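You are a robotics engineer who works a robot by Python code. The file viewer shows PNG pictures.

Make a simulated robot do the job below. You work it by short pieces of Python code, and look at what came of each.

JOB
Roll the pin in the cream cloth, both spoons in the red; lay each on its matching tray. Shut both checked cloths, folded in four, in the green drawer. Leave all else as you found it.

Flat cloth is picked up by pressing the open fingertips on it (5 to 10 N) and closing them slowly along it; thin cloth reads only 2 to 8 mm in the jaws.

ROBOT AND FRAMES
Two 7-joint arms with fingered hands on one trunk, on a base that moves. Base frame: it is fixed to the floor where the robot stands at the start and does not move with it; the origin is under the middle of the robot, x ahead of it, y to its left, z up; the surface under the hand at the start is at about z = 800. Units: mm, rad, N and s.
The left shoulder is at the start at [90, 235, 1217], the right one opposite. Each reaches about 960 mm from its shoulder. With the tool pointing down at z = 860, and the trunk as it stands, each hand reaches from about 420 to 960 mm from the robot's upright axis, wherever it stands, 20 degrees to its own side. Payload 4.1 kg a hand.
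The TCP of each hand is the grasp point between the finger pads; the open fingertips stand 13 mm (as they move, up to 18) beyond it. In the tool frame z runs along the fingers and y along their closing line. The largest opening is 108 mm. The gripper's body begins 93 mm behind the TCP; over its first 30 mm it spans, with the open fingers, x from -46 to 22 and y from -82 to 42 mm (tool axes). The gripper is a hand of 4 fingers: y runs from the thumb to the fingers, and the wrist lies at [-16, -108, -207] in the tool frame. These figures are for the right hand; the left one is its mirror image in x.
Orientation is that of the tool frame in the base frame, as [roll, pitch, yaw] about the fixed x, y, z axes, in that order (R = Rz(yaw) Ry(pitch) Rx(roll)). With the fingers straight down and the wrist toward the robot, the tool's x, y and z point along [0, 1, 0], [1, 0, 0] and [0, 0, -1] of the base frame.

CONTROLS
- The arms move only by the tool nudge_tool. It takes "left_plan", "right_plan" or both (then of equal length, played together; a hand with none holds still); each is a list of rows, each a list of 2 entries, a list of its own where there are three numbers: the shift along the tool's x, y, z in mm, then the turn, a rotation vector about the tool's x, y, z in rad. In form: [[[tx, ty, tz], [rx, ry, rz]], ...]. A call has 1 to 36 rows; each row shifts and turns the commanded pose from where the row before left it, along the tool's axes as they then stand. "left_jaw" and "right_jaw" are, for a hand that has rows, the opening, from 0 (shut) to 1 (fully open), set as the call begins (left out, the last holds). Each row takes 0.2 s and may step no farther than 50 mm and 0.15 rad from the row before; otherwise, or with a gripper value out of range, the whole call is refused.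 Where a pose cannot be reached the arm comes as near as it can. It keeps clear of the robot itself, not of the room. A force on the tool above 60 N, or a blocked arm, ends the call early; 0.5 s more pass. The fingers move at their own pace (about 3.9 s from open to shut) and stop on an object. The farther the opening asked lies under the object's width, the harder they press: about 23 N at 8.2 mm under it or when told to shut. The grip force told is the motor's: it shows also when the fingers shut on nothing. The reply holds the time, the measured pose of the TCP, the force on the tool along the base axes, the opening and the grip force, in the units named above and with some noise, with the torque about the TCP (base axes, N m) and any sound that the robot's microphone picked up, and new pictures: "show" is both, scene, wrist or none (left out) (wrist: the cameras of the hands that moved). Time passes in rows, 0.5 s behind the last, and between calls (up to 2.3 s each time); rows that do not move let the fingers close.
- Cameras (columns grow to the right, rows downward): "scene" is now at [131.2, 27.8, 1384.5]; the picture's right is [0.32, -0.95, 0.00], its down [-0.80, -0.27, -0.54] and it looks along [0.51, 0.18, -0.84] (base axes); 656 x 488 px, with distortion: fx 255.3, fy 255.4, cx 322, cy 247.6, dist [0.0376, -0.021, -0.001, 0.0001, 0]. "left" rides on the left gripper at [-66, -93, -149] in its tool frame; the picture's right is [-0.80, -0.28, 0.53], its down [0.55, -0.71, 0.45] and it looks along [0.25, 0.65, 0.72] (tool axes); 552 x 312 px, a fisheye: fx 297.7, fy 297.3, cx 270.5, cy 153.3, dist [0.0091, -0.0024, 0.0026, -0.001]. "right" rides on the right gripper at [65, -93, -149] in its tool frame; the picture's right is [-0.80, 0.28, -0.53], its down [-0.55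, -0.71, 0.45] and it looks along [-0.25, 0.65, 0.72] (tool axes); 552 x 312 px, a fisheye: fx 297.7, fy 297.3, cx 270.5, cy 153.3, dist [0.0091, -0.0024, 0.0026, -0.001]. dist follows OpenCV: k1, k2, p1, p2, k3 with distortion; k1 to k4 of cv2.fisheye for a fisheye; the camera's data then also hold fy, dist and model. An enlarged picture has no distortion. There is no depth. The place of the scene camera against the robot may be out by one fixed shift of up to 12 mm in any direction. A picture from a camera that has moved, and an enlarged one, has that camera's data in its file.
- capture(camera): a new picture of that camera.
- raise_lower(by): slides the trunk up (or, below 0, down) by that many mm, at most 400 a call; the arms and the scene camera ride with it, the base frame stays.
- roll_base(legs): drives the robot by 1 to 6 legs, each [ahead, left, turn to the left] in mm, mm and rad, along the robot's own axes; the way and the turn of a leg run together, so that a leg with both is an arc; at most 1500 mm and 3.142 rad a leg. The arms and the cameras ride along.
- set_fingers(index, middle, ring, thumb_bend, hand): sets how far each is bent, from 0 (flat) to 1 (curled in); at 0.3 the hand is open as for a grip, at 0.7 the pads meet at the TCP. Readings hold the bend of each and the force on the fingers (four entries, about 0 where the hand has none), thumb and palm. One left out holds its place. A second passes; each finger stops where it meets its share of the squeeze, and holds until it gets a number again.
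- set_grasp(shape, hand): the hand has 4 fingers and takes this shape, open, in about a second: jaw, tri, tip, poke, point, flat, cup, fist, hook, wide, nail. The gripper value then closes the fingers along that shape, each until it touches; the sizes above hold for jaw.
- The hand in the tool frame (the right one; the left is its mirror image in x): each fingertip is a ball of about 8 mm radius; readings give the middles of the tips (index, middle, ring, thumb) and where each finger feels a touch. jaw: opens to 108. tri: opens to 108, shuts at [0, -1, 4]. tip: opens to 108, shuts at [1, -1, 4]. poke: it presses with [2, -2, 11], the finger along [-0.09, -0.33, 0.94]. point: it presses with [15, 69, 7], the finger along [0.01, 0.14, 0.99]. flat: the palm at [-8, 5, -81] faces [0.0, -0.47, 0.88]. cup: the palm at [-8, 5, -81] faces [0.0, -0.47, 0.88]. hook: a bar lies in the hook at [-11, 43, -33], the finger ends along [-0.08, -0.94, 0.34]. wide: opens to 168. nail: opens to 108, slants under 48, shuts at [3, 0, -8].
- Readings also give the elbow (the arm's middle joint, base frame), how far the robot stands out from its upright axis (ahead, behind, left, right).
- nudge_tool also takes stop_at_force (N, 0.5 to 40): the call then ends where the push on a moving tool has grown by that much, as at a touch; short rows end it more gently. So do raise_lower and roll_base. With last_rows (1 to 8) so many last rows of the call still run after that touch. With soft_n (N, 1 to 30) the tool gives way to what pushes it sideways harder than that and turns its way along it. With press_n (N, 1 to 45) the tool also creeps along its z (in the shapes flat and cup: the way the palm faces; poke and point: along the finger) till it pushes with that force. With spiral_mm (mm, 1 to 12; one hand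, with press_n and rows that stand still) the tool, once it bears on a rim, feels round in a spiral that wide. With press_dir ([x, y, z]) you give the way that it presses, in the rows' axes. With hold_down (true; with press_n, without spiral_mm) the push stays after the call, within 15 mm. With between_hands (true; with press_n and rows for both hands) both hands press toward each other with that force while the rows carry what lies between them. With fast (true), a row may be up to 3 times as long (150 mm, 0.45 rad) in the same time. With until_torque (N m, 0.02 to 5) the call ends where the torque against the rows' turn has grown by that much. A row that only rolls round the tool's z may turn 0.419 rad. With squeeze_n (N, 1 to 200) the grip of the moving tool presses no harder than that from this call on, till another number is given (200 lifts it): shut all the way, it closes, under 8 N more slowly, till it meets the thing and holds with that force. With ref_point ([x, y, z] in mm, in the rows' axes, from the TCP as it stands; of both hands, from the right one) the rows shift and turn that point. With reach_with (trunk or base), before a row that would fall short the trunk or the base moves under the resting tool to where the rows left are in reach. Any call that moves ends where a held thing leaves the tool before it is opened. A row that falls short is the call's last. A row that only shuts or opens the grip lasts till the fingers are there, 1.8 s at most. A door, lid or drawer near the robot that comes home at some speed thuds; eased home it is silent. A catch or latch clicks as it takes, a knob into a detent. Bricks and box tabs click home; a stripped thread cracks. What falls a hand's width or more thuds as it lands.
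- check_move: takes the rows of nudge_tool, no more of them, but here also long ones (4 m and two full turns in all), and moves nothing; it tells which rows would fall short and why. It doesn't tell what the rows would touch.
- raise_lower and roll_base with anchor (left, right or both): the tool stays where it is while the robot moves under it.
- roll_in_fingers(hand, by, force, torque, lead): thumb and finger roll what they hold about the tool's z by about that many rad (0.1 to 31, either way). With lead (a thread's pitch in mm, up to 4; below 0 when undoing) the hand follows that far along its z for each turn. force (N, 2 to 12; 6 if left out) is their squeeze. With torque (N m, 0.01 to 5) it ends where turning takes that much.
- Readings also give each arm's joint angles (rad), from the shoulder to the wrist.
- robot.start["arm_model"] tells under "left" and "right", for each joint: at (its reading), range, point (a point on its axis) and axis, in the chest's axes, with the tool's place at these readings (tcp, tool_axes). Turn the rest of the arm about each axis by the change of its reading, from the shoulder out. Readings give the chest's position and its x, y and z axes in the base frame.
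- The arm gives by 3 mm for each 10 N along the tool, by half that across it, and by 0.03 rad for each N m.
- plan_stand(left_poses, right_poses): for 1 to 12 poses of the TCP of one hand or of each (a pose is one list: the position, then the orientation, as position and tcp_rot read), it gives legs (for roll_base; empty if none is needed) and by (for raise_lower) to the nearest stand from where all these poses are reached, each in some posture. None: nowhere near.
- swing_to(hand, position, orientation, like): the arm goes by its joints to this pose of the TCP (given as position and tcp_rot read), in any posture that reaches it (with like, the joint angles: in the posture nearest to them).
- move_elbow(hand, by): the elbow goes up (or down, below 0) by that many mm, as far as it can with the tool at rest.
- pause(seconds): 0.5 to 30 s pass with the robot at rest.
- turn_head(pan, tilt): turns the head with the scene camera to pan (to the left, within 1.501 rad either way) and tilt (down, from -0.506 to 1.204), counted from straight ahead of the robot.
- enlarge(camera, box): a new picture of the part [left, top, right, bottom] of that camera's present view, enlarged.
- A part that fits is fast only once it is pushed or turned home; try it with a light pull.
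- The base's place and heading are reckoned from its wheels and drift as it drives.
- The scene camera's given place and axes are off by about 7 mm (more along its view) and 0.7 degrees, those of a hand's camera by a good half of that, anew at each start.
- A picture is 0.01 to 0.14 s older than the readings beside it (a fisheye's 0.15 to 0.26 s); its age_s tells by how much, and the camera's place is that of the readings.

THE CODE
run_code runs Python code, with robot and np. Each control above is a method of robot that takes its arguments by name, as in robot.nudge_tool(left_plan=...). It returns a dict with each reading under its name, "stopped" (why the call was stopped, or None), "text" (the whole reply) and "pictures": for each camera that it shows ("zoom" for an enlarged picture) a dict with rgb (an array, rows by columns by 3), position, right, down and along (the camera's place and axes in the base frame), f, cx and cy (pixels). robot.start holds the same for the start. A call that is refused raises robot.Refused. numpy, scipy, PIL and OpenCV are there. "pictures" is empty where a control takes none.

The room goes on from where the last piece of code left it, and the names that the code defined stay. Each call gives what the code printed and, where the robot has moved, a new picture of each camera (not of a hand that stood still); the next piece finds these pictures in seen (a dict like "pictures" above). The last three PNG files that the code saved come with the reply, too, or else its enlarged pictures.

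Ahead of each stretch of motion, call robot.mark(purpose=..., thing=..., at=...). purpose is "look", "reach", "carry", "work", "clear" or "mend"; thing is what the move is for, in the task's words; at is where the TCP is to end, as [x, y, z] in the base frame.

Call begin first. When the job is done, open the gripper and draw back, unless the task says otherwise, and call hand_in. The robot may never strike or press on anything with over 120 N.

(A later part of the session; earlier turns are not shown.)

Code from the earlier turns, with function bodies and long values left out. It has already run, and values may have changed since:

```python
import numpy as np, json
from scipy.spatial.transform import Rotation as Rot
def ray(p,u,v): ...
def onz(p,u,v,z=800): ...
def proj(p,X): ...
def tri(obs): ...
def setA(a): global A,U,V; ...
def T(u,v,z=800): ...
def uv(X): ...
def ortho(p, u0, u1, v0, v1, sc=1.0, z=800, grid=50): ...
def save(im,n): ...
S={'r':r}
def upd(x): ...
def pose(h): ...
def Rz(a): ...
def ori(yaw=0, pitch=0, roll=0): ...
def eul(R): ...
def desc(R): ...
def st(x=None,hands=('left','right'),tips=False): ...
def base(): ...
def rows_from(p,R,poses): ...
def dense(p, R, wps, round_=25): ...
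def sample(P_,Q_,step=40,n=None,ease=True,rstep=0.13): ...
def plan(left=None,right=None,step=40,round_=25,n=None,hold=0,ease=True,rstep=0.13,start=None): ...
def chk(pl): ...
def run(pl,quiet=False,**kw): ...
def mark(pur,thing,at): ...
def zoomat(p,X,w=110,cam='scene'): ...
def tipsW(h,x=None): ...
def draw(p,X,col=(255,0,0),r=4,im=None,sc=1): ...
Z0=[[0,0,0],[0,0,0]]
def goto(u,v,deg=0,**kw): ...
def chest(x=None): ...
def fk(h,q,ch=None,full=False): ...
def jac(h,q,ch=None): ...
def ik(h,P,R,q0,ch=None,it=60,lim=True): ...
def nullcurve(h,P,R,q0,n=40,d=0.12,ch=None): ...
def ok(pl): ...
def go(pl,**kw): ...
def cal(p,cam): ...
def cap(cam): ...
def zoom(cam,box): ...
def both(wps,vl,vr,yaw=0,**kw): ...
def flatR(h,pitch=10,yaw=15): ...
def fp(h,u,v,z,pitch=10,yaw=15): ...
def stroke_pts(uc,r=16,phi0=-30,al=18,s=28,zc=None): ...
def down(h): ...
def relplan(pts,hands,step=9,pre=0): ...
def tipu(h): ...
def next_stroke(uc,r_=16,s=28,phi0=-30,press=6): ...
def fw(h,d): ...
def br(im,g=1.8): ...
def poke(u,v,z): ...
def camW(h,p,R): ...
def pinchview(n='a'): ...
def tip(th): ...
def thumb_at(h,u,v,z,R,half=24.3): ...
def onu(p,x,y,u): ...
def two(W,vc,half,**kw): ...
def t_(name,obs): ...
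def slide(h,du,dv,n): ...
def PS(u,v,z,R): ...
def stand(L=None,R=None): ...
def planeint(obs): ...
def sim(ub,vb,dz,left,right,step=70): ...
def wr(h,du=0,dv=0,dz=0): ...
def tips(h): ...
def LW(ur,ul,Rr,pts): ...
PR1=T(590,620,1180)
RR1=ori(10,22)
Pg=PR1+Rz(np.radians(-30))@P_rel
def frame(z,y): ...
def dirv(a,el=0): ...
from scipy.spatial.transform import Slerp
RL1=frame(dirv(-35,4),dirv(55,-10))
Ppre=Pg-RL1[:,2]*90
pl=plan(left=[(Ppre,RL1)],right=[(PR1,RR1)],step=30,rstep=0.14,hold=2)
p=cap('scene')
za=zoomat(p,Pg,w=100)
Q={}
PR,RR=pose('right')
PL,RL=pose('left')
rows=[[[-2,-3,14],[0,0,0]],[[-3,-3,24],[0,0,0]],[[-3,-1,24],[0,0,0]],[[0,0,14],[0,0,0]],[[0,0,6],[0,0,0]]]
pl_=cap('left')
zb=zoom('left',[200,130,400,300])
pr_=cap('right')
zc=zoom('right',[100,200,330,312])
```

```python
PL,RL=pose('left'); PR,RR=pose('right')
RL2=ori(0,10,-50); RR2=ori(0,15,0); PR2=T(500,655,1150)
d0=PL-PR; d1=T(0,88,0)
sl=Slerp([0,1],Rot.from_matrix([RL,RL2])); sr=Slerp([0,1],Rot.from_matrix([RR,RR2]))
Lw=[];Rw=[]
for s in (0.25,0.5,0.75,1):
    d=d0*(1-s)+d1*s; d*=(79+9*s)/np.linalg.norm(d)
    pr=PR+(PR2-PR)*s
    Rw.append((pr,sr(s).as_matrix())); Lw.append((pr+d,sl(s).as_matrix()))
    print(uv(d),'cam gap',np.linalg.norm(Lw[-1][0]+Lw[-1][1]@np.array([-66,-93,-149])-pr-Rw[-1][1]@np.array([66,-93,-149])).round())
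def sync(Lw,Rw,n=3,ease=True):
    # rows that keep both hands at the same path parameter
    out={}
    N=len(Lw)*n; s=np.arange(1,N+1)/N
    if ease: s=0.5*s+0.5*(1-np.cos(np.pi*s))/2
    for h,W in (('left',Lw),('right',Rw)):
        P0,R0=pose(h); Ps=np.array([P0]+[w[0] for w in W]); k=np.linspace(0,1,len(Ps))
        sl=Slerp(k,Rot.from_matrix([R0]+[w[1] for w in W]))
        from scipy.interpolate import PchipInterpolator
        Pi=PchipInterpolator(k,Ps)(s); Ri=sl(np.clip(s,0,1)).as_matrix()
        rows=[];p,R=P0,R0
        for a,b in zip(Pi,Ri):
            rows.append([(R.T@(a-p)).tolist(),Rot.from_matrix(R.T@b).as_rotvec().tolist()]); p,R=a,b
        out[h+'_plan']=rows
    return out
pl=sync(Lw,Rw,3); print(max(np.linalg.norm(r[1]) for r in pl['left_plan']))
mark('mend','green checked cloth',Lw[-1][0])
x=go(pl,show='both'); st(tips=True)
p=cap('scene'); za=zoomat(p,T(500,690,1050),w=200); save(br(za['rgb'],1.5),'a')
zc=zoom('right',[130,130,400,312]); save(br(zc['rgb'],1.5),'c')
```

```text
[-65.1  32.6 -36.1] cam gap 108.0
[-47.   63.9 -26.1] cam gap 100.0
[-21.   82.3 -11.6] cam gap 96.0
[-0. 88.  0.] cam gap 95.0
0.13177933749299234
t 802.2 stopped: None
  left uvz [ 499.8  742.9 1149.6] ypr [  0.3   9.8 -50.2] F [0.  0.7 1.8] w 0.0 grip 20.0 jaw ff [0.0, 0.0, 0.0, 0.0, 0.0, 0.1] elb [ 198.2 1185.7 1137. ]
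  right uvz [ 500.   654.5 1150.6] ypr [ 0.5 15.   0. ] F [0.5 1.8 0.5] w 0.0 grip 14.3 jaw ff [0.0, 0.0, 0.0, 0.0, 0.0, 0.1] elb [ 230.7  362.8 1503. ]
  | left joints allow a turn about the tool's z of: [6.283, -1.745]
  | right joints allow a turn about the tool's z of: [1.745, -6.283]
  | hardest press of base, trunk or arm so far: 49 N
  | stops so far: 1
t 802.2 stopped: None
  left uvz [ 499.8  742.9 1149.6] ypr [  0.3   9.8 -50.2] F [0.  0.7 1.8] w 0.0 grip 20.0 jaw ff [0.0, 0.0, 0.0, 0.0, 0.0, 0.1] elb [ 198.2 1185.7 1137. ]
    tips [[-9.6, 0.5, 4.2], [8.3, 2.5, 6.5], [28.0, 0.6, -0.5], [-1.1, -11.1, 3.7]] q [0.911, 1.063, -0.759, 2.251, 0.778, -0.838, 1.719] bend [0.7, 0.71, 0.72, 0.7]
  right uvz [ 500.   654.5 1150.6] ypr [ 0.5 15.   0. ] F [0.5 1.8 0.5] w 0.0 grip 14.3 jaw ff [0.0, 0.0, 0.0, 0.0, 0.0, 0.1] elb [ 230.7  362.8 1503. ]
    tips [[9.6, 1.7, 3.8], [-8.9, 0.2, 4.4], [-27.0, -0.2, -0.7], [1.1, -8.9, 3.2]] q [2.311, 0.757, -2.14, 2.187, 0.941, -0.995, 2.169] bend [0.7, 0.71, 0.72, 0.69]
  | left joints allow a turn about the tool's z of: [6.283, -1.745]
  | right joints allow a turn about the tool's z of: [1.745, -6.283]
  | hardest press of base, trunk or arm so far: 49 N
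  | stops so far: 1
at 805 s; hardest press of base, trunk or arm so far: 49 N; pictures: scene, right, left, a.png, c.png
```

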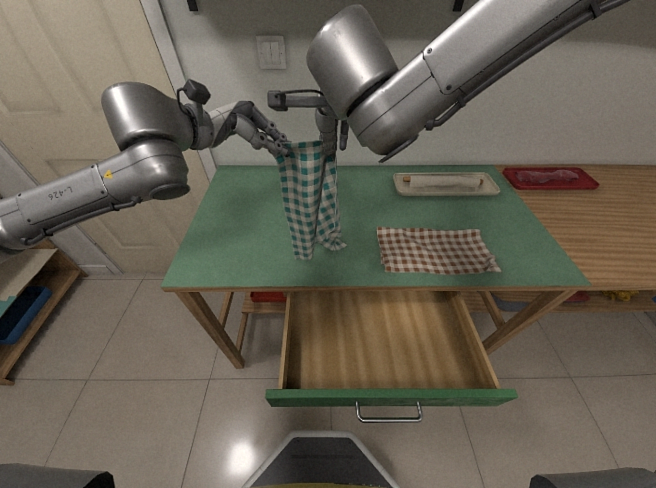

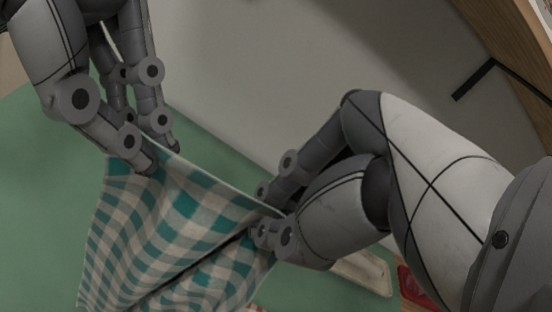

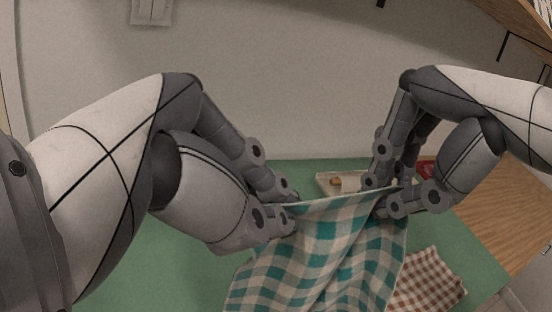

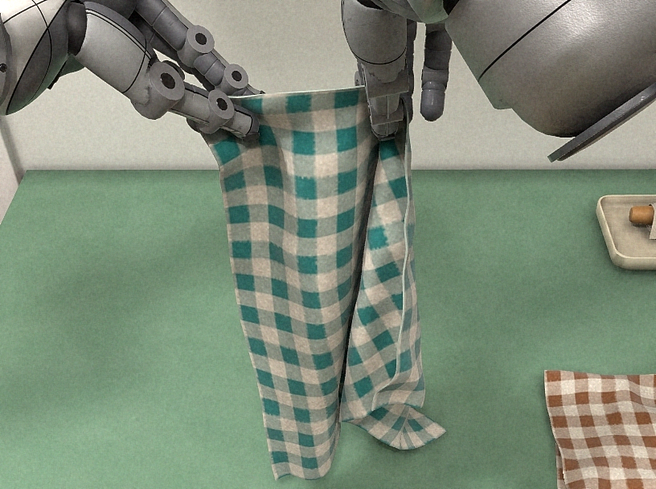

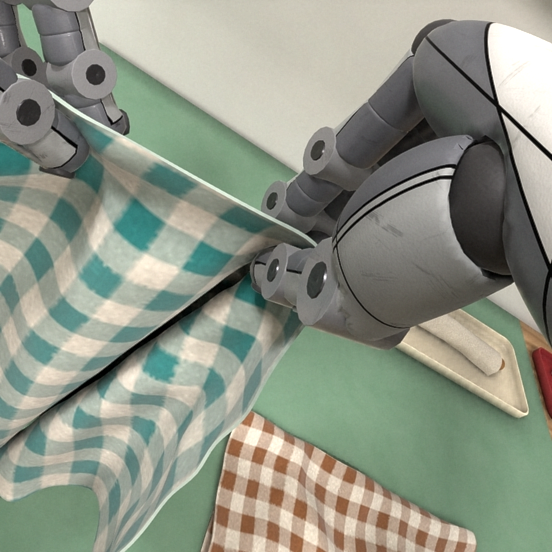

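```python
mark('mend','green checked cloth',T(500,600,1150))
x=run({'right_plan':[Z0,Z0]+[wr('right',0,-5,-0.3)]*11+[Z0]},squeeze_n=3,stop_at_force=12,show='both'); st(tips=True)
p=cap('scene'); za=zoomat(p,T(500,670,1080),w=200); save(br(za['rgb'],1.5),'a')
zc=zoom('left',[300,130,520,290]); save(br(zc['rgb'],1.5),'c')
```

```text
t 807.9 stopped: None
  right uvz [ 499.5  601.7 1147.4] ypr [ 0.5 15.1  0.2] F [0.5 8.4 2.8] w 0.0 grip 3.3 jaw ff [0.0, 0.0, 0.0, 0.1, 0.0, 0.0] elb [ 218.5  313.1 1497. ]
  | right joints allow a turn about the tool's z of: [2.094, -1.222]
  | hardest press of base, trunk or arm so far: 49 N
  | stops so far: 1
t 807.9 stopped: None
  left uvz [ 498.7  740.5 1148.7] ypr [  0.2   9.8 -50.2] F [ 0.4 -5.3  0.2] w 0.0 grip 20.5 jaw ff [0.1, 0.1, 0.0, 0.0, 0.1, 0.1] elb [ 200.  1184.3 1135. ]
    tips [[-9.6, 0.5, 4.2], [8.3, 2.5, 6.5], [28.0, 0.6, -0.5], [-1.1, -11.1, 3.7]] q [0.911, 1.058, -0.761, 2.255, 0.771, -0.845, 1.724] bend [0.7, 0.71, 0.72, 0.7]
  right uvz [ 499.5  601.7 1147.4] ypr [ 0.5 15.1  0.2] F [0.5 8.4 2.8] w 0.0 grip 3.3 jaw ff [0.0, 0.0, 0.0, 0.1, 0.0, 0.0] elb [ 218.5  313.1 1497. ]
    tips [[9.1, 0.7, 3.9], [-8.7, 1.5, 5.9], [-28.4, 2.0, -0.1], [-0.2, -12.8, 3.7]] q [2.295, 0.89, -2.197, 2.255, 0.848, -0.974, 2.142] bend [0.7, 0.71, 0.72, 0.68]
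  | right joints allow a turn about the tool's z of: [2.094, -1.222]
  | hardest press of base, trunk or arm so far: 49 N
  | stops so far: 1
at 810 s; hardest press of base, trunk or arm so far: 49 N; pictures: scene, right, a.png, c.png
```

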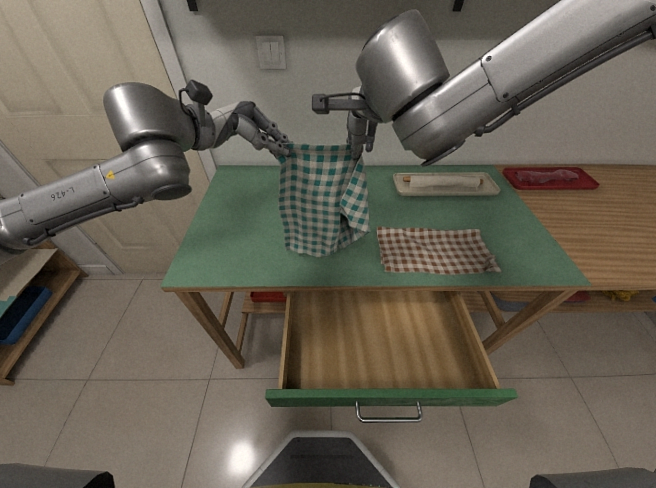

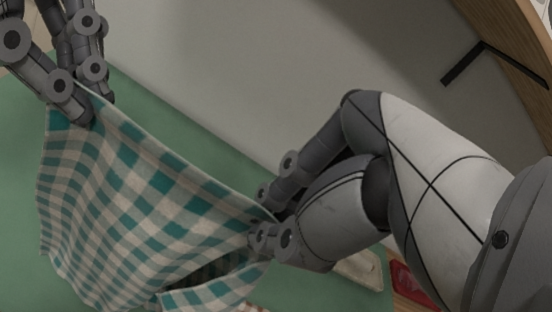

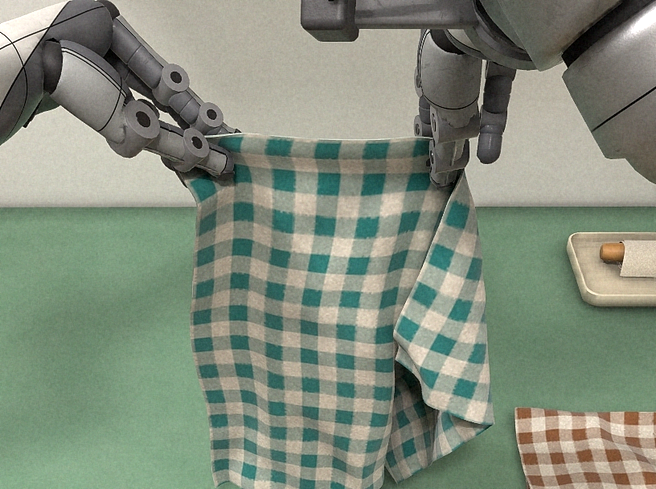

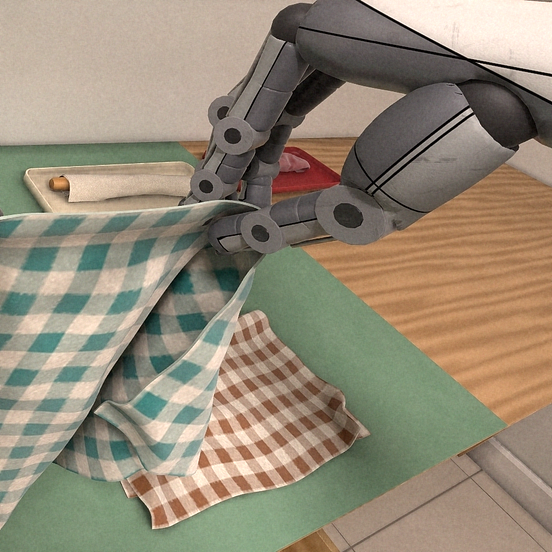

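```python
mark('mend','green checked cloth',T(500,552,1146))
x=run({'right_plan':[wr('right',0,-5,-0.1)]*10},stop_at_force=9)
mark('mend','green checked cloth',T(500,800,1149))
x=run({'left_plan':[wr('left',0,5,0)]*12+[Z0]},stop_at_force=9); st(tips=True)
p=cap('scene'); za=zoomat(p,T(500,670,1080),w=200); save(br(za['rgb'],1.5),'a')
zc=zoom('left',[370,130,552,290]); save(br(zc['rgb'],1.5),'c')
save(br(cap('right')['rgb'],1.5),'b')
```

```text
t 812.8 stopped: None
  right uvz [ 499.   550.1 1145.8] ypr [ 0.4 15.1  0.2] F [-0.5  6.1  0.5] w 0.0 grip 3.0 jaw ff [0.0, 0.0, 0.1, 0.1, 0.1, 0.1] elb [ 205.7  257.5 1477. ]
  | right joints allow a turn about the tool's z of: [2.269, -1.047]
  | hardest press of base, trunk or arm so far: 49 N
  | stops so far: 1
t 816.3 stopped: None
  left uvz [ 498.6  800.1 1147.8] ypr [  0.3   9.8 -50.2] F [ 0.8 -5.  -0.2] w 0.0 grip 19.8 jaw ff [0.1, 0.0, 0.0, 0.1, 0.0, 0.1] elb [ 154.6 1222.7 1159. ]
  | left joints allow a turn about the tool's z of: [0.524, -2.793]
  | hardest press of base, trunk or arm so far: 49 N
  | stops so far: 1
t 816.3 stopped: None
  left uvz [ 498.6  800.1 1147.8] ypr [  0.3   9.8 -50.2] F [ 0.8 -5.  -0.2] w 0.0 grip 19.8 jaw ff [0.1, 0.0, 0.0, 0.1, 0.0, 0.1] elb [ 154.6 1222.7 1159. ]
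    tips [[-9.6, 0.5, 4.2], [8.3, 2.5, 6.5], [28.0, 0.6, -0.5], [-1.1, -11.1, 3.7]] q [0.838, 1.213, -0.707, 2.25, 0.911, -0.707, 1.618] bend [0.7, 0.71, 0.72, 0.7]
  right uvz [ 499.1  550.4 1145.7] ypr [ 0.4 15.1  0.1] F [-0.2  7.7  1.2] w 0.0 grip 3.3 jaw ff [0.0, 0.0, 0.0, 0.0, 0.0, 0.0] elb [ 205.7  257.5 1477. ]
    tips [[9.1, 0.7, 3.9], [-8.7, 1.5, 5.9], [-28.4, 2.0, -0.1], [0.2, -12.9, 2.9]] q [2.239, 1.038, -2.196, 2.304, 0.782, -0.984, 2.054] bend [0.7, 0.71, 0.72, 0.68]
  | left joints allow a turn about the tool's z of: [0.524, -2.793]
  | hardest press of base, trunk or arm so far: 49 N
  | stops so far: 1
at 818 s; hardest press of base, trunk or arm so far: 49 N; pictures: scene, right, left, a.png, c.png, b.png
```

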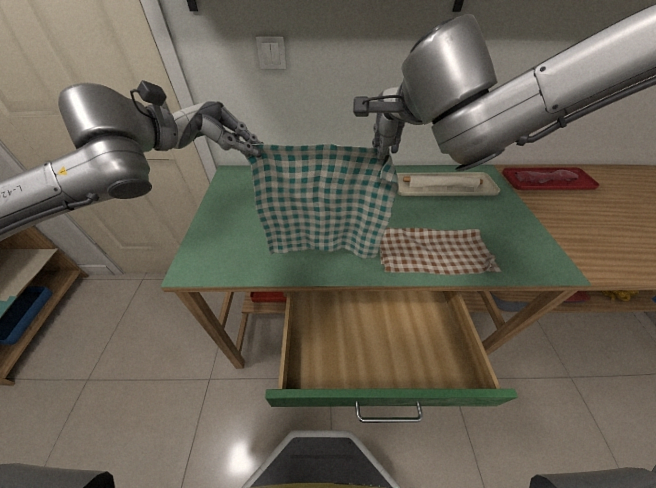

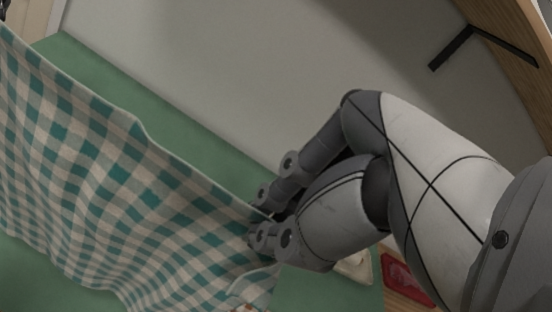

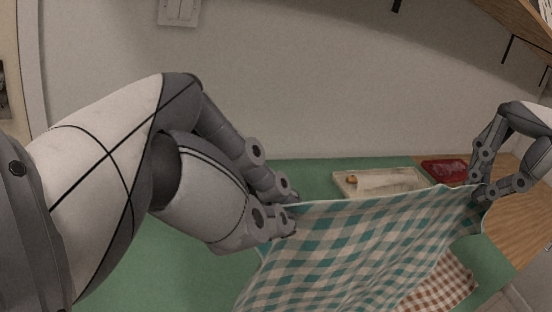

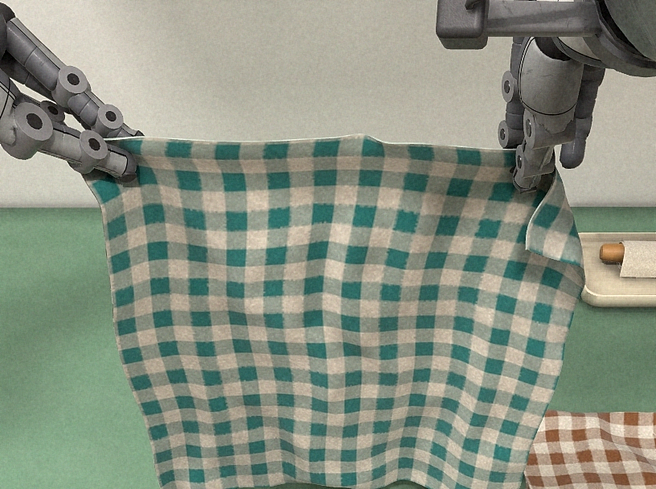

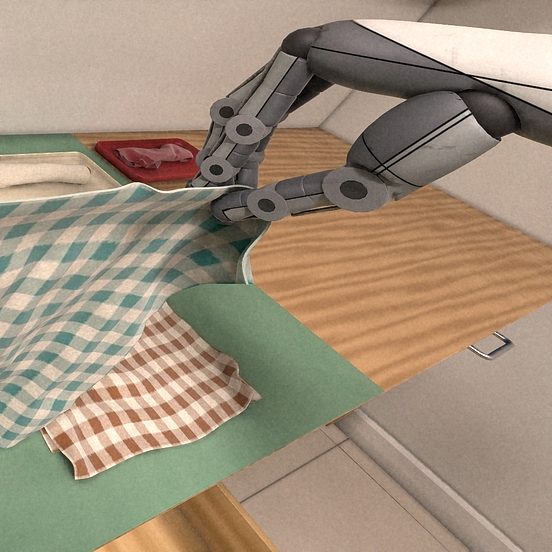

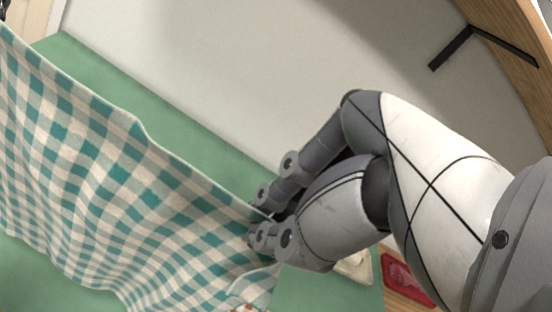

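```python
mark('mend','green checked cloth',T(499,830,1148))
x=run({'left_plan':[wr('left',0,5,0)]*6},stop_at_force=9)
x=run({'right_plan':[Z0,Z0,wr('right',0,5,0)]},squeeze_n=16)
RL3=ori(0,8,-25); RR3=ori(0,10,0)
Lw=[(T(430,836,1140),ori(0,9,-40)),(T(378,842,1112),ori(0,8,-30)),(T(376,843,1074),RL3)]
Rw=[(T(430,562,1140),ori(0,13,0)),(T(378,568,1112),RR3),(T(376,569,1074),RR3)]
mark('work','green checked cloth',Rw[-1][0])
pl=sync(Lw,Rw,4)
x=go(pl,show='both'); st(tips=True)
p=cap('scene'); za=zoomat(p,T(390,705,930),w=260); save(br(za['rgb'],1.5),'a')
```

```text
t 819.4 stopped: None
  left uvz [ 499.1  830.5 1147.9] ypr [  0.3   9.8 -50.3] F [-0.1 -3.6  0.5] w 0.0 grip 20.2 jaw ff [0.0, 0.0, 0.1, 0.0, 0.1, 0.0] elb [ 132.2 1237.7 1179. ]
  | left joints allow a turn about the tool's z of: [0.349, -2.793]
  | hardest press of base, trunk or arm so far: 49 N
  | stops so far: 1
t 820.8 stopped: None
  right uvz [ 499.6  555.3 1146.2] ypr [ 0.4 15.   0. ] F [-1.3  3.5  1.5] w 0.0 grip 15.7 jaw ff [0.0, 0.1, 0.0, 0.0, 0.0, 0.0] elb [ 208.1  261.9 1478. ]
  | right joints allow a turn about the tool's z of: [2.269, -1.047]
  | hardest press of base, trunk or arm so far: 49 N
  | stops so far: 1
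CHECK: left hand would fall short: row 8 (row 8: joint 3, 4 at its end (1 is at the shoulder); short by 7.0 mm and 0.035 rad; another posture of the arm reaches the last pose; with reach_with the robot looks for a place from which the rows are in reach)
right hand would fall short: row 6, 7, 10 (row 6: joint 3, 4 at its end (1 is at the shoulder); short by 8.0 mm and 0.0 rad; another posture of the arm reaches the last pose; with reach_with the robot looks for a place from which the rows are in reach)
Traceback (most recent call last):
  File "code246", line 9, in <module>
    x=go(pl,show='both'); st(tips=True)
  File "code30", line 7, in go
    if not ok(pl): raise RuntimeError('not in reach')
                   ^^^^^^^^^^^^^^^^^^^^^^^^^^^^^^^^^^
RuntimeError: not in reach
at 821 s; hardest press of base, trunk or arm so far: 49 N; pictures: scene, right, left
```

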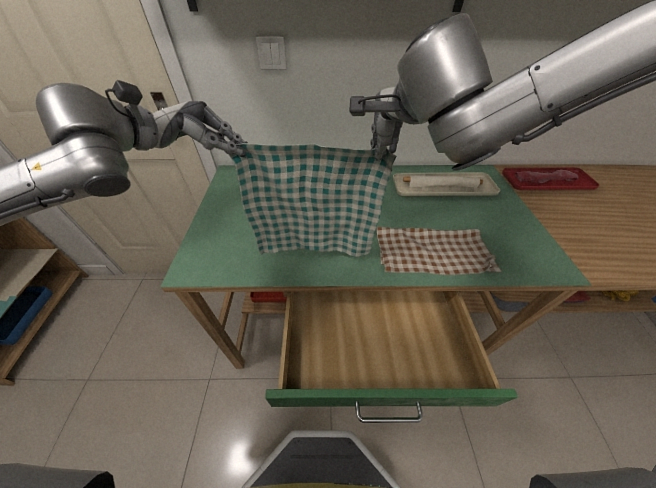

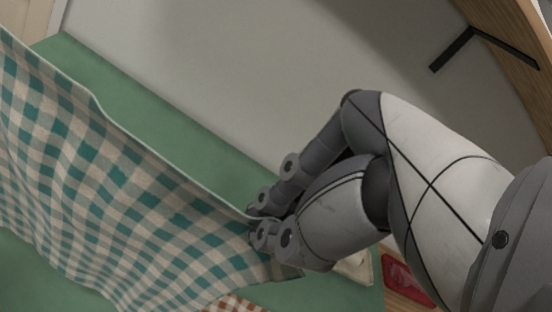

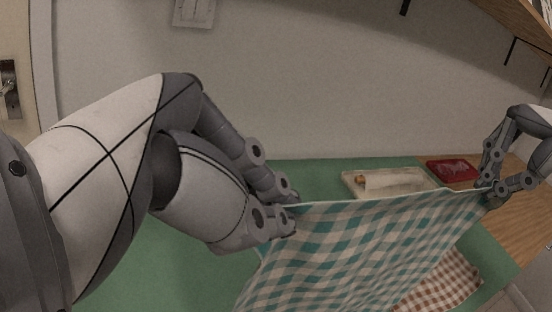

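```python
def both(path,vl=843,vr=569):
    Lw=[(T(u,vl+dv,z),ori(0,pit,rl)) for u,dv,z,pit,rl in path]
    Rw=[(T(u,vr+dv,z),ori(0,pit,0)) for u,dv,z,pit,rl in path]
    return Lw,Rw
path=[(435,-7,1135,-4,-40),(384,-1,1108,-18,-30),(380,0,1074,-20,-25)]
Lw,Rw=both(path)
pl=sync(Lw,Rw,4)
print(robot.check_move(**pl)['text'][:400])
if ok(pl):
    mark('work','green checked cloth',Rw[-1][0])
    x=go(pl,show='both'); st(tips=True)
    p=cap('scene'); za=zoomat(p,T(390,705,930),w=260); save(br(za['rgb'],1.5),'a')
```

```text
every row is in reach
left fingertips at the last pose, as now bent (base frame): [[697.0, 596.0, 1074.0], [702.0, 610.0, 1064.0], [708.0, 630.0, 1062.0], [690.0, 608.0, 1074.0]]
right fingertips at the last pose, as now bent (base frame): [[586.0, 365.0, 1071.0], [578.0, 348.0, 1070.0], [571.0, 331.0, 1075.0], [573.0, 362.0, 1075.0]]
t 824.2 stopped: None
  left uvz [ 380.   843.2 1073.8] ypr [ -0.1 -20.  -25.3] F [ 0.2 -0.6  2.1] w 0.0 grip 19.7 jaw ff [0.0, 0.1, 0.0, 0.0, 0.0, 0.0] elb [ 148.5 1231.  1241. ]
  right uvz [ 379.8  568.7 1074.3] ypr [ -0.1 -19.9   0. ] F [-1.1  3.1  0.3] w 0.0 grip 16.2 jaw ff [0.0, 0.0, 0.0, 0.1, 0.0, 0.0] elb [ 210.4  297.2 1497. ]
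  | left joints allow a turn about the tool's z of: [4.189, -2.443]
  | right joints allow a turn about the tool's z of: [2.269, -4.189]
  | hardest press of base, trunk or arm so far: 49 N
  | stops so far: 1
t 824.2 stopped: None
  left uvz [ 380.   843.2 1073.8] ypr [ -0.1 -20.  -25.3] F [ 0.2 -0.6  2.1] w 0.0 grip 19.7 jaw ff [0.0, 0.1, 0.0, 0.0, 0.0, 0.0] elb [ 148.5 1231.  1241. ]
    tips [[-9.6, 0.5, 4.2], [8.3, 2.5, 6.5], [28.0, 0.6, -0.5], [-1.1, -11.1, 3.7]] q [1.091, 1.365, -0.862, 2.395, 1.487, -1.204, 1.52] bend [0.7, 0.71, 0.72, 0.7]
  right uvz [ 379.8  568.7 1074.3] ypr [ -0.1 -19.9   0. ] F [-1.1  3.1  0.3] w 0.0 grip 16.2 jaw ff [0.0, 0.0, 0.0, 0.1, 0.0, 0.0] elb [ 210.4  297.2 1497. ]
    tips [[8.8, -1.8, 3.1], [-10.1, 0.5, 3.9], [-27.9, -1.1, -1.3], [1.5, -11.8, 3.1]] q [2.299, 0.937, -2.143, 2.318, 1.609, -0.834, 1.674] bend [0.71, 0.72, 0.72, 0.68]
  | left joints allow a turn about the tool's z of: [4.189, -2.443]
  | right joints allow a turn about the tool's z of: [2.269, -4.189]
  | hardest press of base, trunk or arm so far: 49 N
  | stops so far: 1
at 826 s; hardest press of base, trunk or arm so far: 49 N; pictures: scene, right, left, a.png
```

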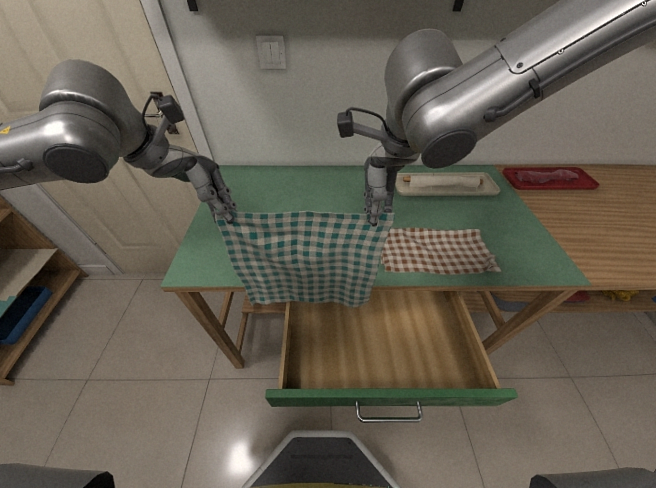

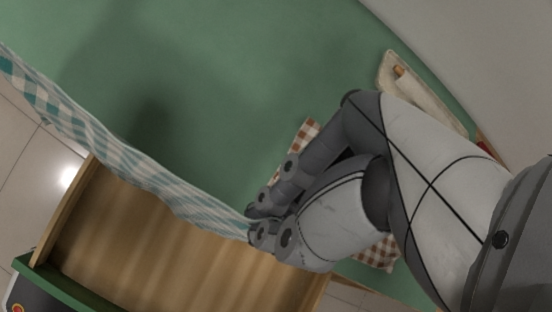

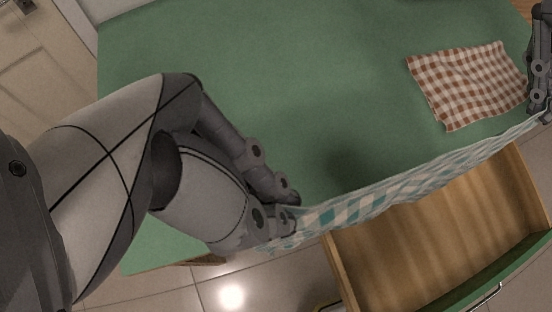

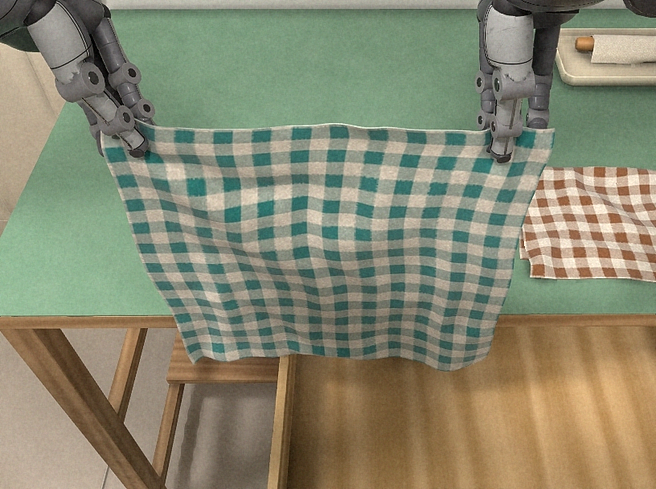

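```python
path=[(415,0,1056,-20,-24),(470,0,1005,-18,-22),(530,0,945,-16,-20),(585,0,895,-14,-18)]
Lw,Rw=both(path)
mark('work','green checked cloth',Rw[-1][0])
x=go(sync(Lw,Rw,4),show='both')
p=cap('scene'); za=zoomat(p,T(450,705,800),w=190); save(br(za['rgb'],1.5),'a')
save(br(ortho(za,340,640,500,920,sc=2.0,z=800),1.4),'b')
```

```text
t 830.0 stopped: None
  left uvz [584.8 843.2 895.6] ypr [  0.  -14.1 -17.9] F [-1.1 -1.   0.6] w 0.0 grip 19.8 jaw ff [0.0, 0.0, 0.0, 0.0, 0.0, 0.1] elb [ 248.9 1131.  1130. ]
  right uvz [584.1 568.8 893.9] ypr [  0.1 -14.4  -0.1] F [-0.2  4.2 -0.5] w 0.0 grip 16.1 jaw ff [0.1, 0.0, 0.1, 0.1, 0.0, 0.0] elb [ 327.1  354.7 1324. ]
  | left joints allow a turn about the tool's z of: [1.745, -1.92]
  | right joints allow a turn about the tool's z of: [1.571, -1.745]
  | hardest press of base, trunk or arm so far: 49 N
  | stops so far: 1
at 830 s; hardest press of base, trunk or arm so far: 49 N; pictures: scene, right, left, a.png, b.png
```

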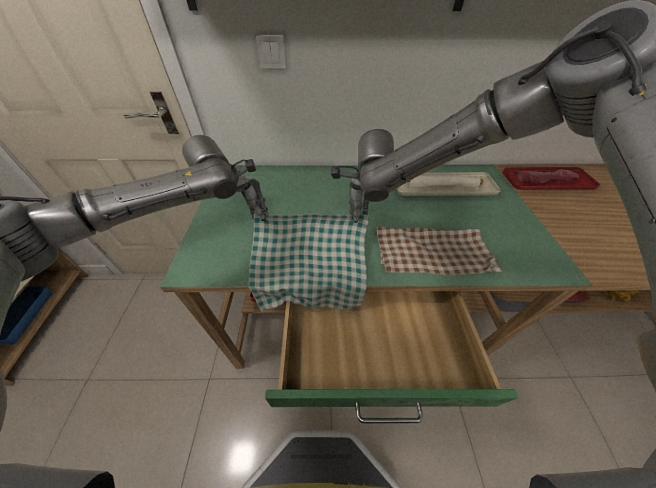

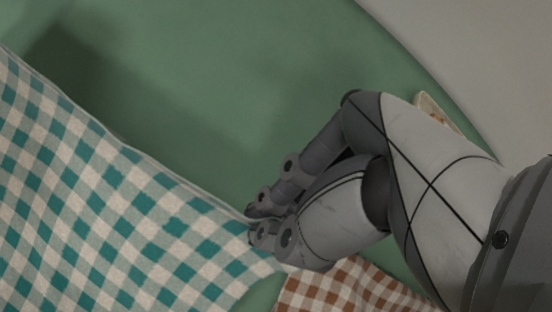

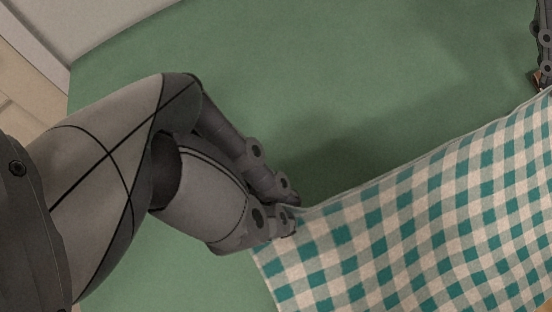

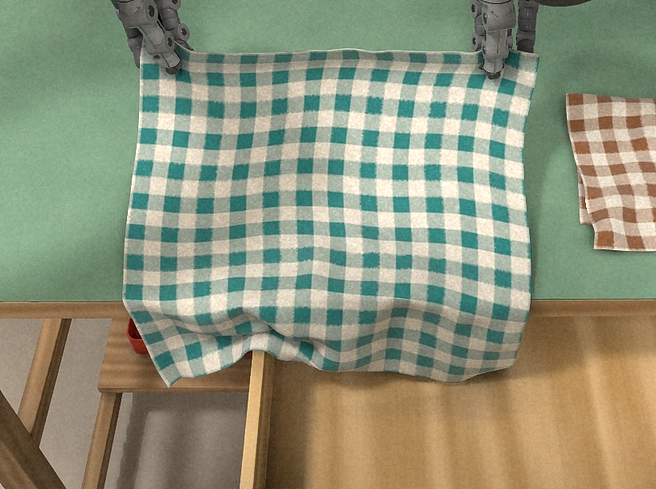

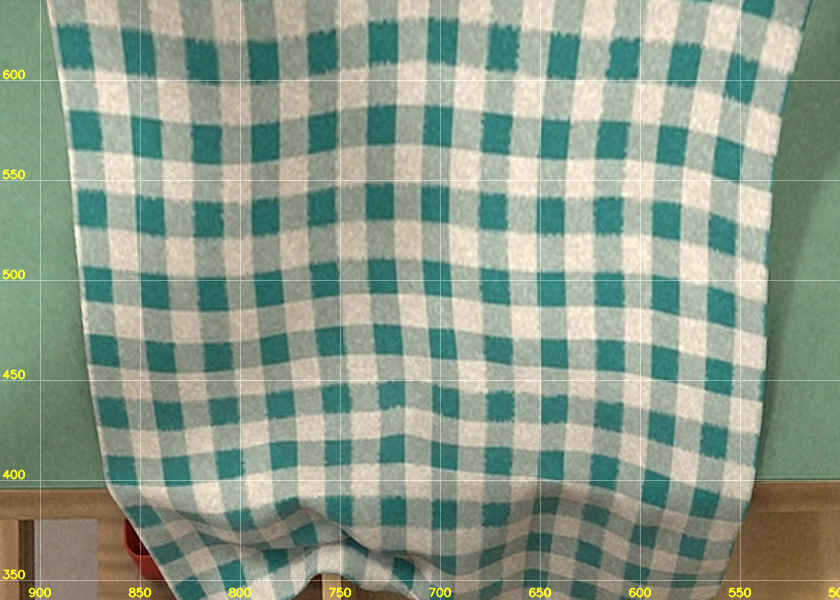

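```python
path=[(622,0,874,-14,-17),(660,0,858,-14,-16)]
Lw,Rw=both(path)
mark('work','green checked cloth',Rw[-1][0])
x=go(sync(Lw,Rw,3))
p=cap('scene'); za=zoomat(p,T(450,705,800),w=170); save(br(za['rgb'],1.5),'a')
save(br(ortho(za,340,640,500,920,sc=2.0,z=800),1.4),'b')
zb=zoomat(p,T(400,580,800),w=60); save(br(zb['rgb'],1.5),'c')
```

```text
t 832.0 stopped: None
  left uvz [660.4 842.8 857.4] ypr [ -0.3 -14.2 -16. ] F [-2.7 -0.9  2.8] w 0.0 grip 19.7 jaw ff [0.0, 0.0, 0.1, 0.1, 0.1, 0.0] elb [ 289.5 1062.7 1120. ]
  right uvz [660.  569.3 857.7] ypr [  0.1 -14.1   0. ] F [-1.   4.5 -0.4] w 0.0 grip 15.6 jaw ff [0.0, 0.0, 0.1, 0.0, 0.0, 0.0] elb [ 343.5  395.4 1258. ]
  | left joints allow a turn about the tool's z of: [0.873, -1.222]
  | right joints allow a turn about the tool's z of: [0.873, -1.047]
  | hardest press of base, trunk or arm so far: 49 N
  | stops so far: 1
at 833 s; hardest press of base, trunk or arm so far: 49 N; pictures: scene, right, left, a.png, b.png, c.png
```

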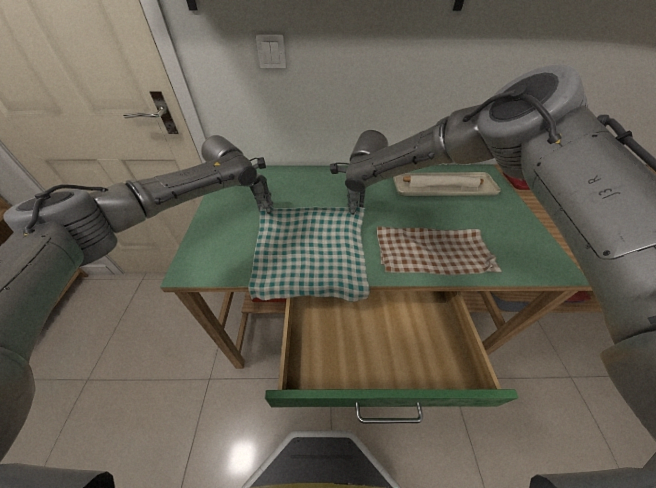

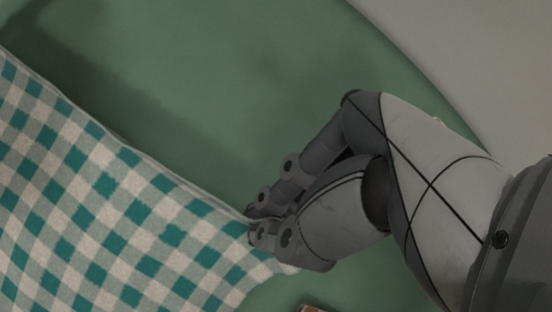

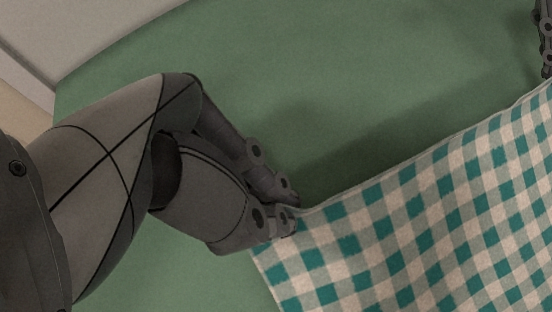

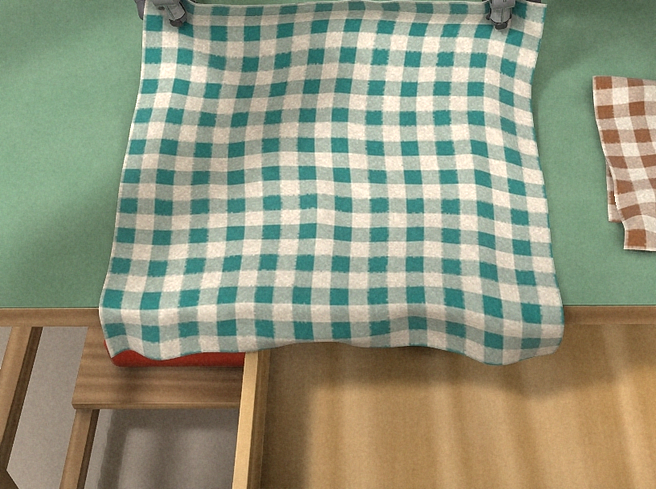

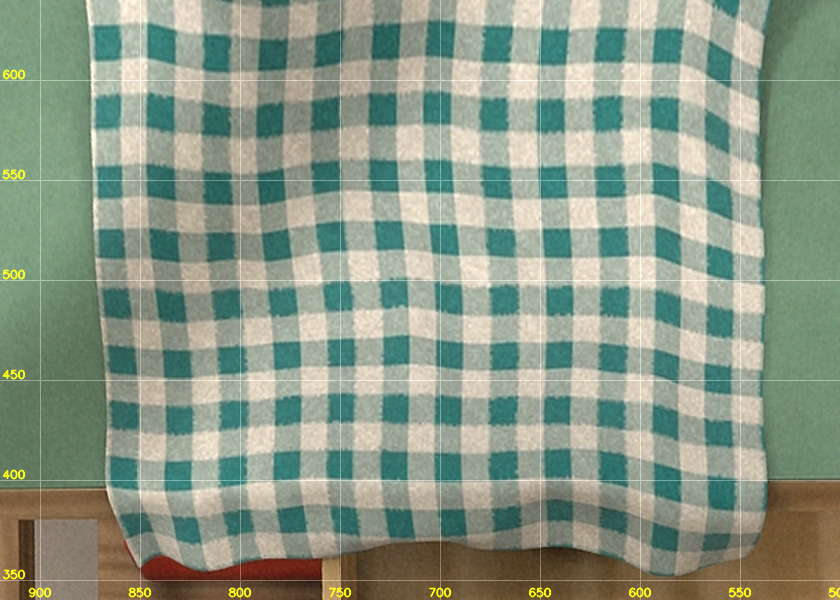

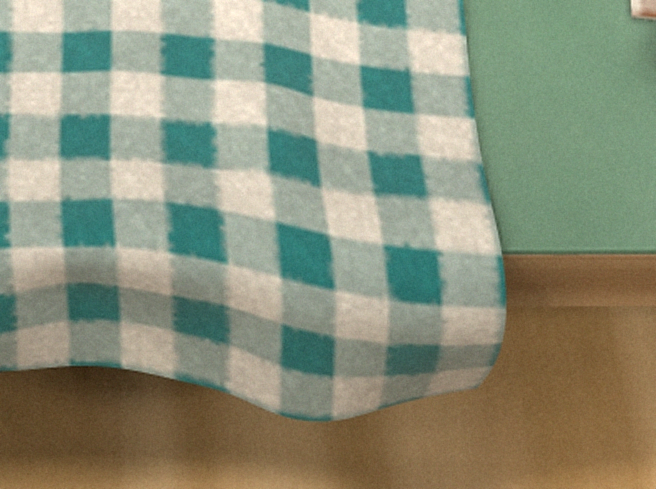

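```python
mark('work','green checked cloth',T(420,569,860))
x=go({'left_plan':[wr('left',6,0,-1)]*3,'right_plan':[wr('right',8,0,-1)]*3},quiet=True)
p=cap('scene'); zb=zoomat(p,T(400,705,800),w=150); save(br(ortho(zb,340,480,500,920,sc=2.0,z=800),1.4),'c')
path=[(652,0,882,-12,-16),(595,0,922,-6,-15),(533,0,934,0,-14),(472,0,918,6,-12),(425,0,868,12,-10)]
Lw,Rw=both(path)
x=go(sync(Lw,Rw,3),show='both')
p=cap('scene'); za=zoomat(p,T(450,705,800),w=170); save(br(za['rgb'],1.5),'a')
```

```text
t 837.9 stopped: None
  left uvz [424.1 841.6 867.9] ypr [ -0.   12.3 -10.1] F [-0.2 -1.6  1.9] w 0.0 grip 20.3 jaw ff [0.1, 0.1, 0.0, 0.0, 0.1, 0.1] elb [ 129.7 1200.2 1052. ]
  right uvz [423.5 569.2 867.4] ypr [-0.4 12.3  0.2] F [0.6 2.5 0.5] w 0.0 grip 16.0 jaw ff [0.0, 0.0, 0.0, 0.1, 0.1, 0.0] elb [ 315.   278.5 1242. ]
  | left joints allow a turn about the tool's z of: [5.934, -1.396]
  | right joints allow a turn about the tool's z of: [1.047, -6.283]
  | hardest press of base, trunk or arm so far: 49 N
  | stops so far: 1
at 838 s; hardest press of base, trunk or arm so far: 49 N; pictures: scene, right, left, c.png, a.png
```

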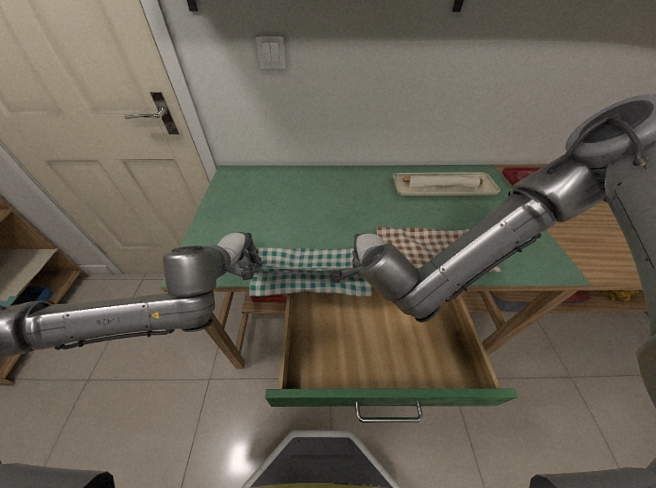

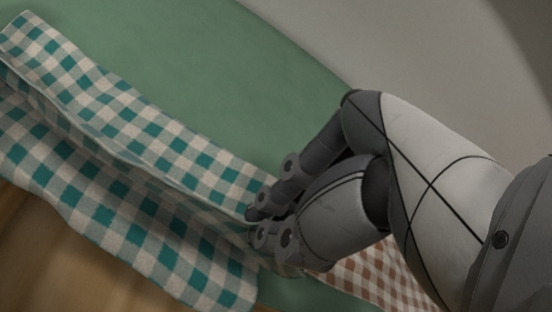

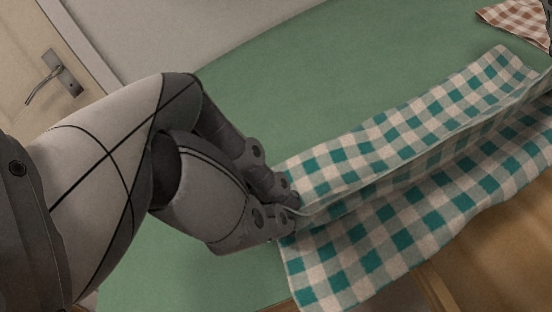

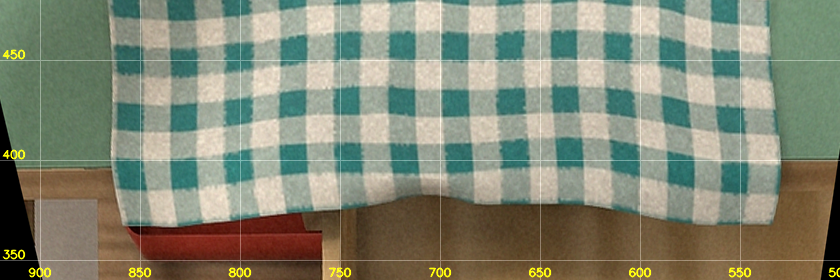

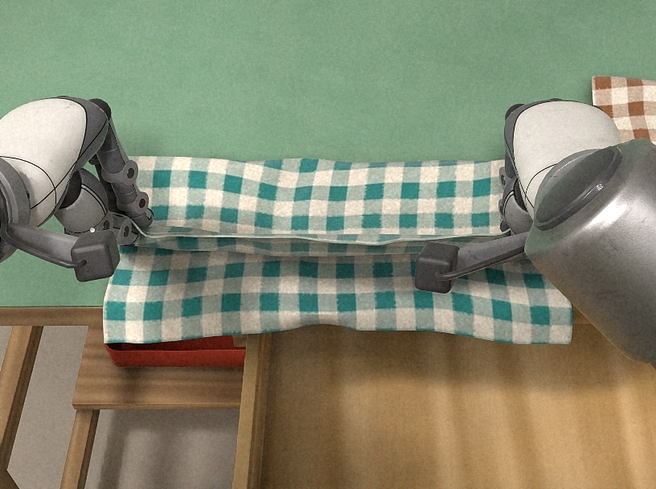

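```python
AM=robot.start['arm_model']; print(AM['right'] if not isinstance(AM['right'],dict) else {k:(v if k!='joints' else '') for k,v in AM['right'].items()})
path=[(403,0,838,18,-9),(389,0,820,24,-8)]
Lw,Rw=both(path)
mark('work','green checked cloth',Rw[-1][0])
x=go(sync(Lw,Rw,3),show='both'); st(tips=True)
p=cap('scene'); za=zoomat(p,T(450,705,800),w=170); save(br(za['rgb'],1.5),'a')
pr_=cap('right'); zb=zoom('right',[130,130,400,312]); save(br(zb['rgb'],1.5),'b')
pl_=cap('left'); zc=zoom('left',[180,130,450,312]); save(br(zc['rgb'],1.5),'c')
```

```text
{'at': [1.10218, 0.80687, -1.23936, 1.97728, 0.64455, -1.4008, 1.44269], 'range': [[-1.15192, 2.96706], [-0.40143, 2.56563], [-2.56563, 2.56563], [0.03491, 2.51327], [-2.86234, 2.86234], [-2.00713, 2.00713], [-3.00197, 3.00197]], 'point': [[66.0, -167.0, 0.3], [85.4, -237.1, 11.7], [175.0, -303.7, -14.9], [401.9, -433.5, -82.2], [452.9, -336.9, -97.0], [549.9, -125.9, -70.7], [583.2, -125.8, -114.5]], 'axis': [[-0.001, -0.9557, 0.2944], [-0.4489, -0.2627, -0.8541], [0.7808, -0.5801, -0.2319], [0.283, -0.0025, 0.9591], [0.2029, 0.9775, -0.0573], [0.7894, -0.1287, 0.6002], [0.6053, 0.0008, -0.796]], 'slides': [False, False, False, False, False, False, False], 'tcp': [659.0, -109.5, -277.2], 'tool_axes': [[0.0003, 1.0, 0.0012], [1.0, -0.0003, 0.0044], [0.0044, 0.0012, -1.0]]}
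t 839.6 stopped: None
  left uvz [389.2 842.8 819.6] ypr [ 0.4 24.2 -8. ] F [ 0.9 -2.1  1.9] w 0.0 grip 20.0 jaw ff [0.0, 0.1, 0.0, 0.1, 0.0, 0.0] elb [  73.6 1192.9  995. ]
  right uvz [389.5 569.4 819.4] ypr [-0.1 23.7  0.2] F [0.6 2.8 0.3] w 0.0 grip 16.0 jaw ff [0.0, 0.0, 0.0, 0.0, 0.1, 0.0] elb [ 302.9  276.2 1133. ]
  | left joints allow a turn about the tool's z of: [5.934, -1.745]
  | right joints allow a turn about the tool's z of: [0.698, -5.76]
  | hardest press of base, trunk or arm so far: 49 N
  | stops so far: 1
t 839.6 stopped: None
  left uvz [389.2 842.8 819.6] ypr [ 0.4 24.2 -8. ] F [ 0.9 -2.1  1.9] w 0.0 grip 20.0 jaw ff [0.0, 0.1, 0.0, 0.1, 0.0, 0.0] elb [  73.6 1192.9  995. ]
    tips [[-10.2, 0.3, 4.2], [8.3, 2.5, 6.5], [28.0, 0.6, -0.5], [-1.1, -11.1, 3.7]] q [0.386, 0.972, -1.241, 2.204, -0.469, -1.145, 1.721] bend [0.7, 0.71, 0.72, 0.7]
  right uvz [389.5 569.4 819.4] ypr [-0.1 23.7  0.2] F [0.6 2.8 0.3] w 0.0 grip 16.0 jaw ff [0.0, 0.0, 0.0, 0.0, 0.1, 0.0] elb [ 302.9  276.2 1133. ]
    tips [[8.8, -1.8, 3.1], [-10.2, -1.1, 3.8], [-27.9, -1.1, -1.3], [1.5, -11.8, 3.1]] q [1.253, 0.684, -2.175, 2.217, -0.143, -1.681, 2.367] bend [0.71, 0.72, 0.72, 0.68]
  | left joints allow a turn about the tool's z of: [5.934, -1.745]
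  | right joints allow a turn about the tool's z of: [0.698, -5.76]
  | hardest press of base, trunk or arm so far: 49 N
  | stops so far: 1
at 840 s; hardest press of base, trunk or arm so far: 49 N; pictures: scene, right, left, a.png, b.png, c.png
```

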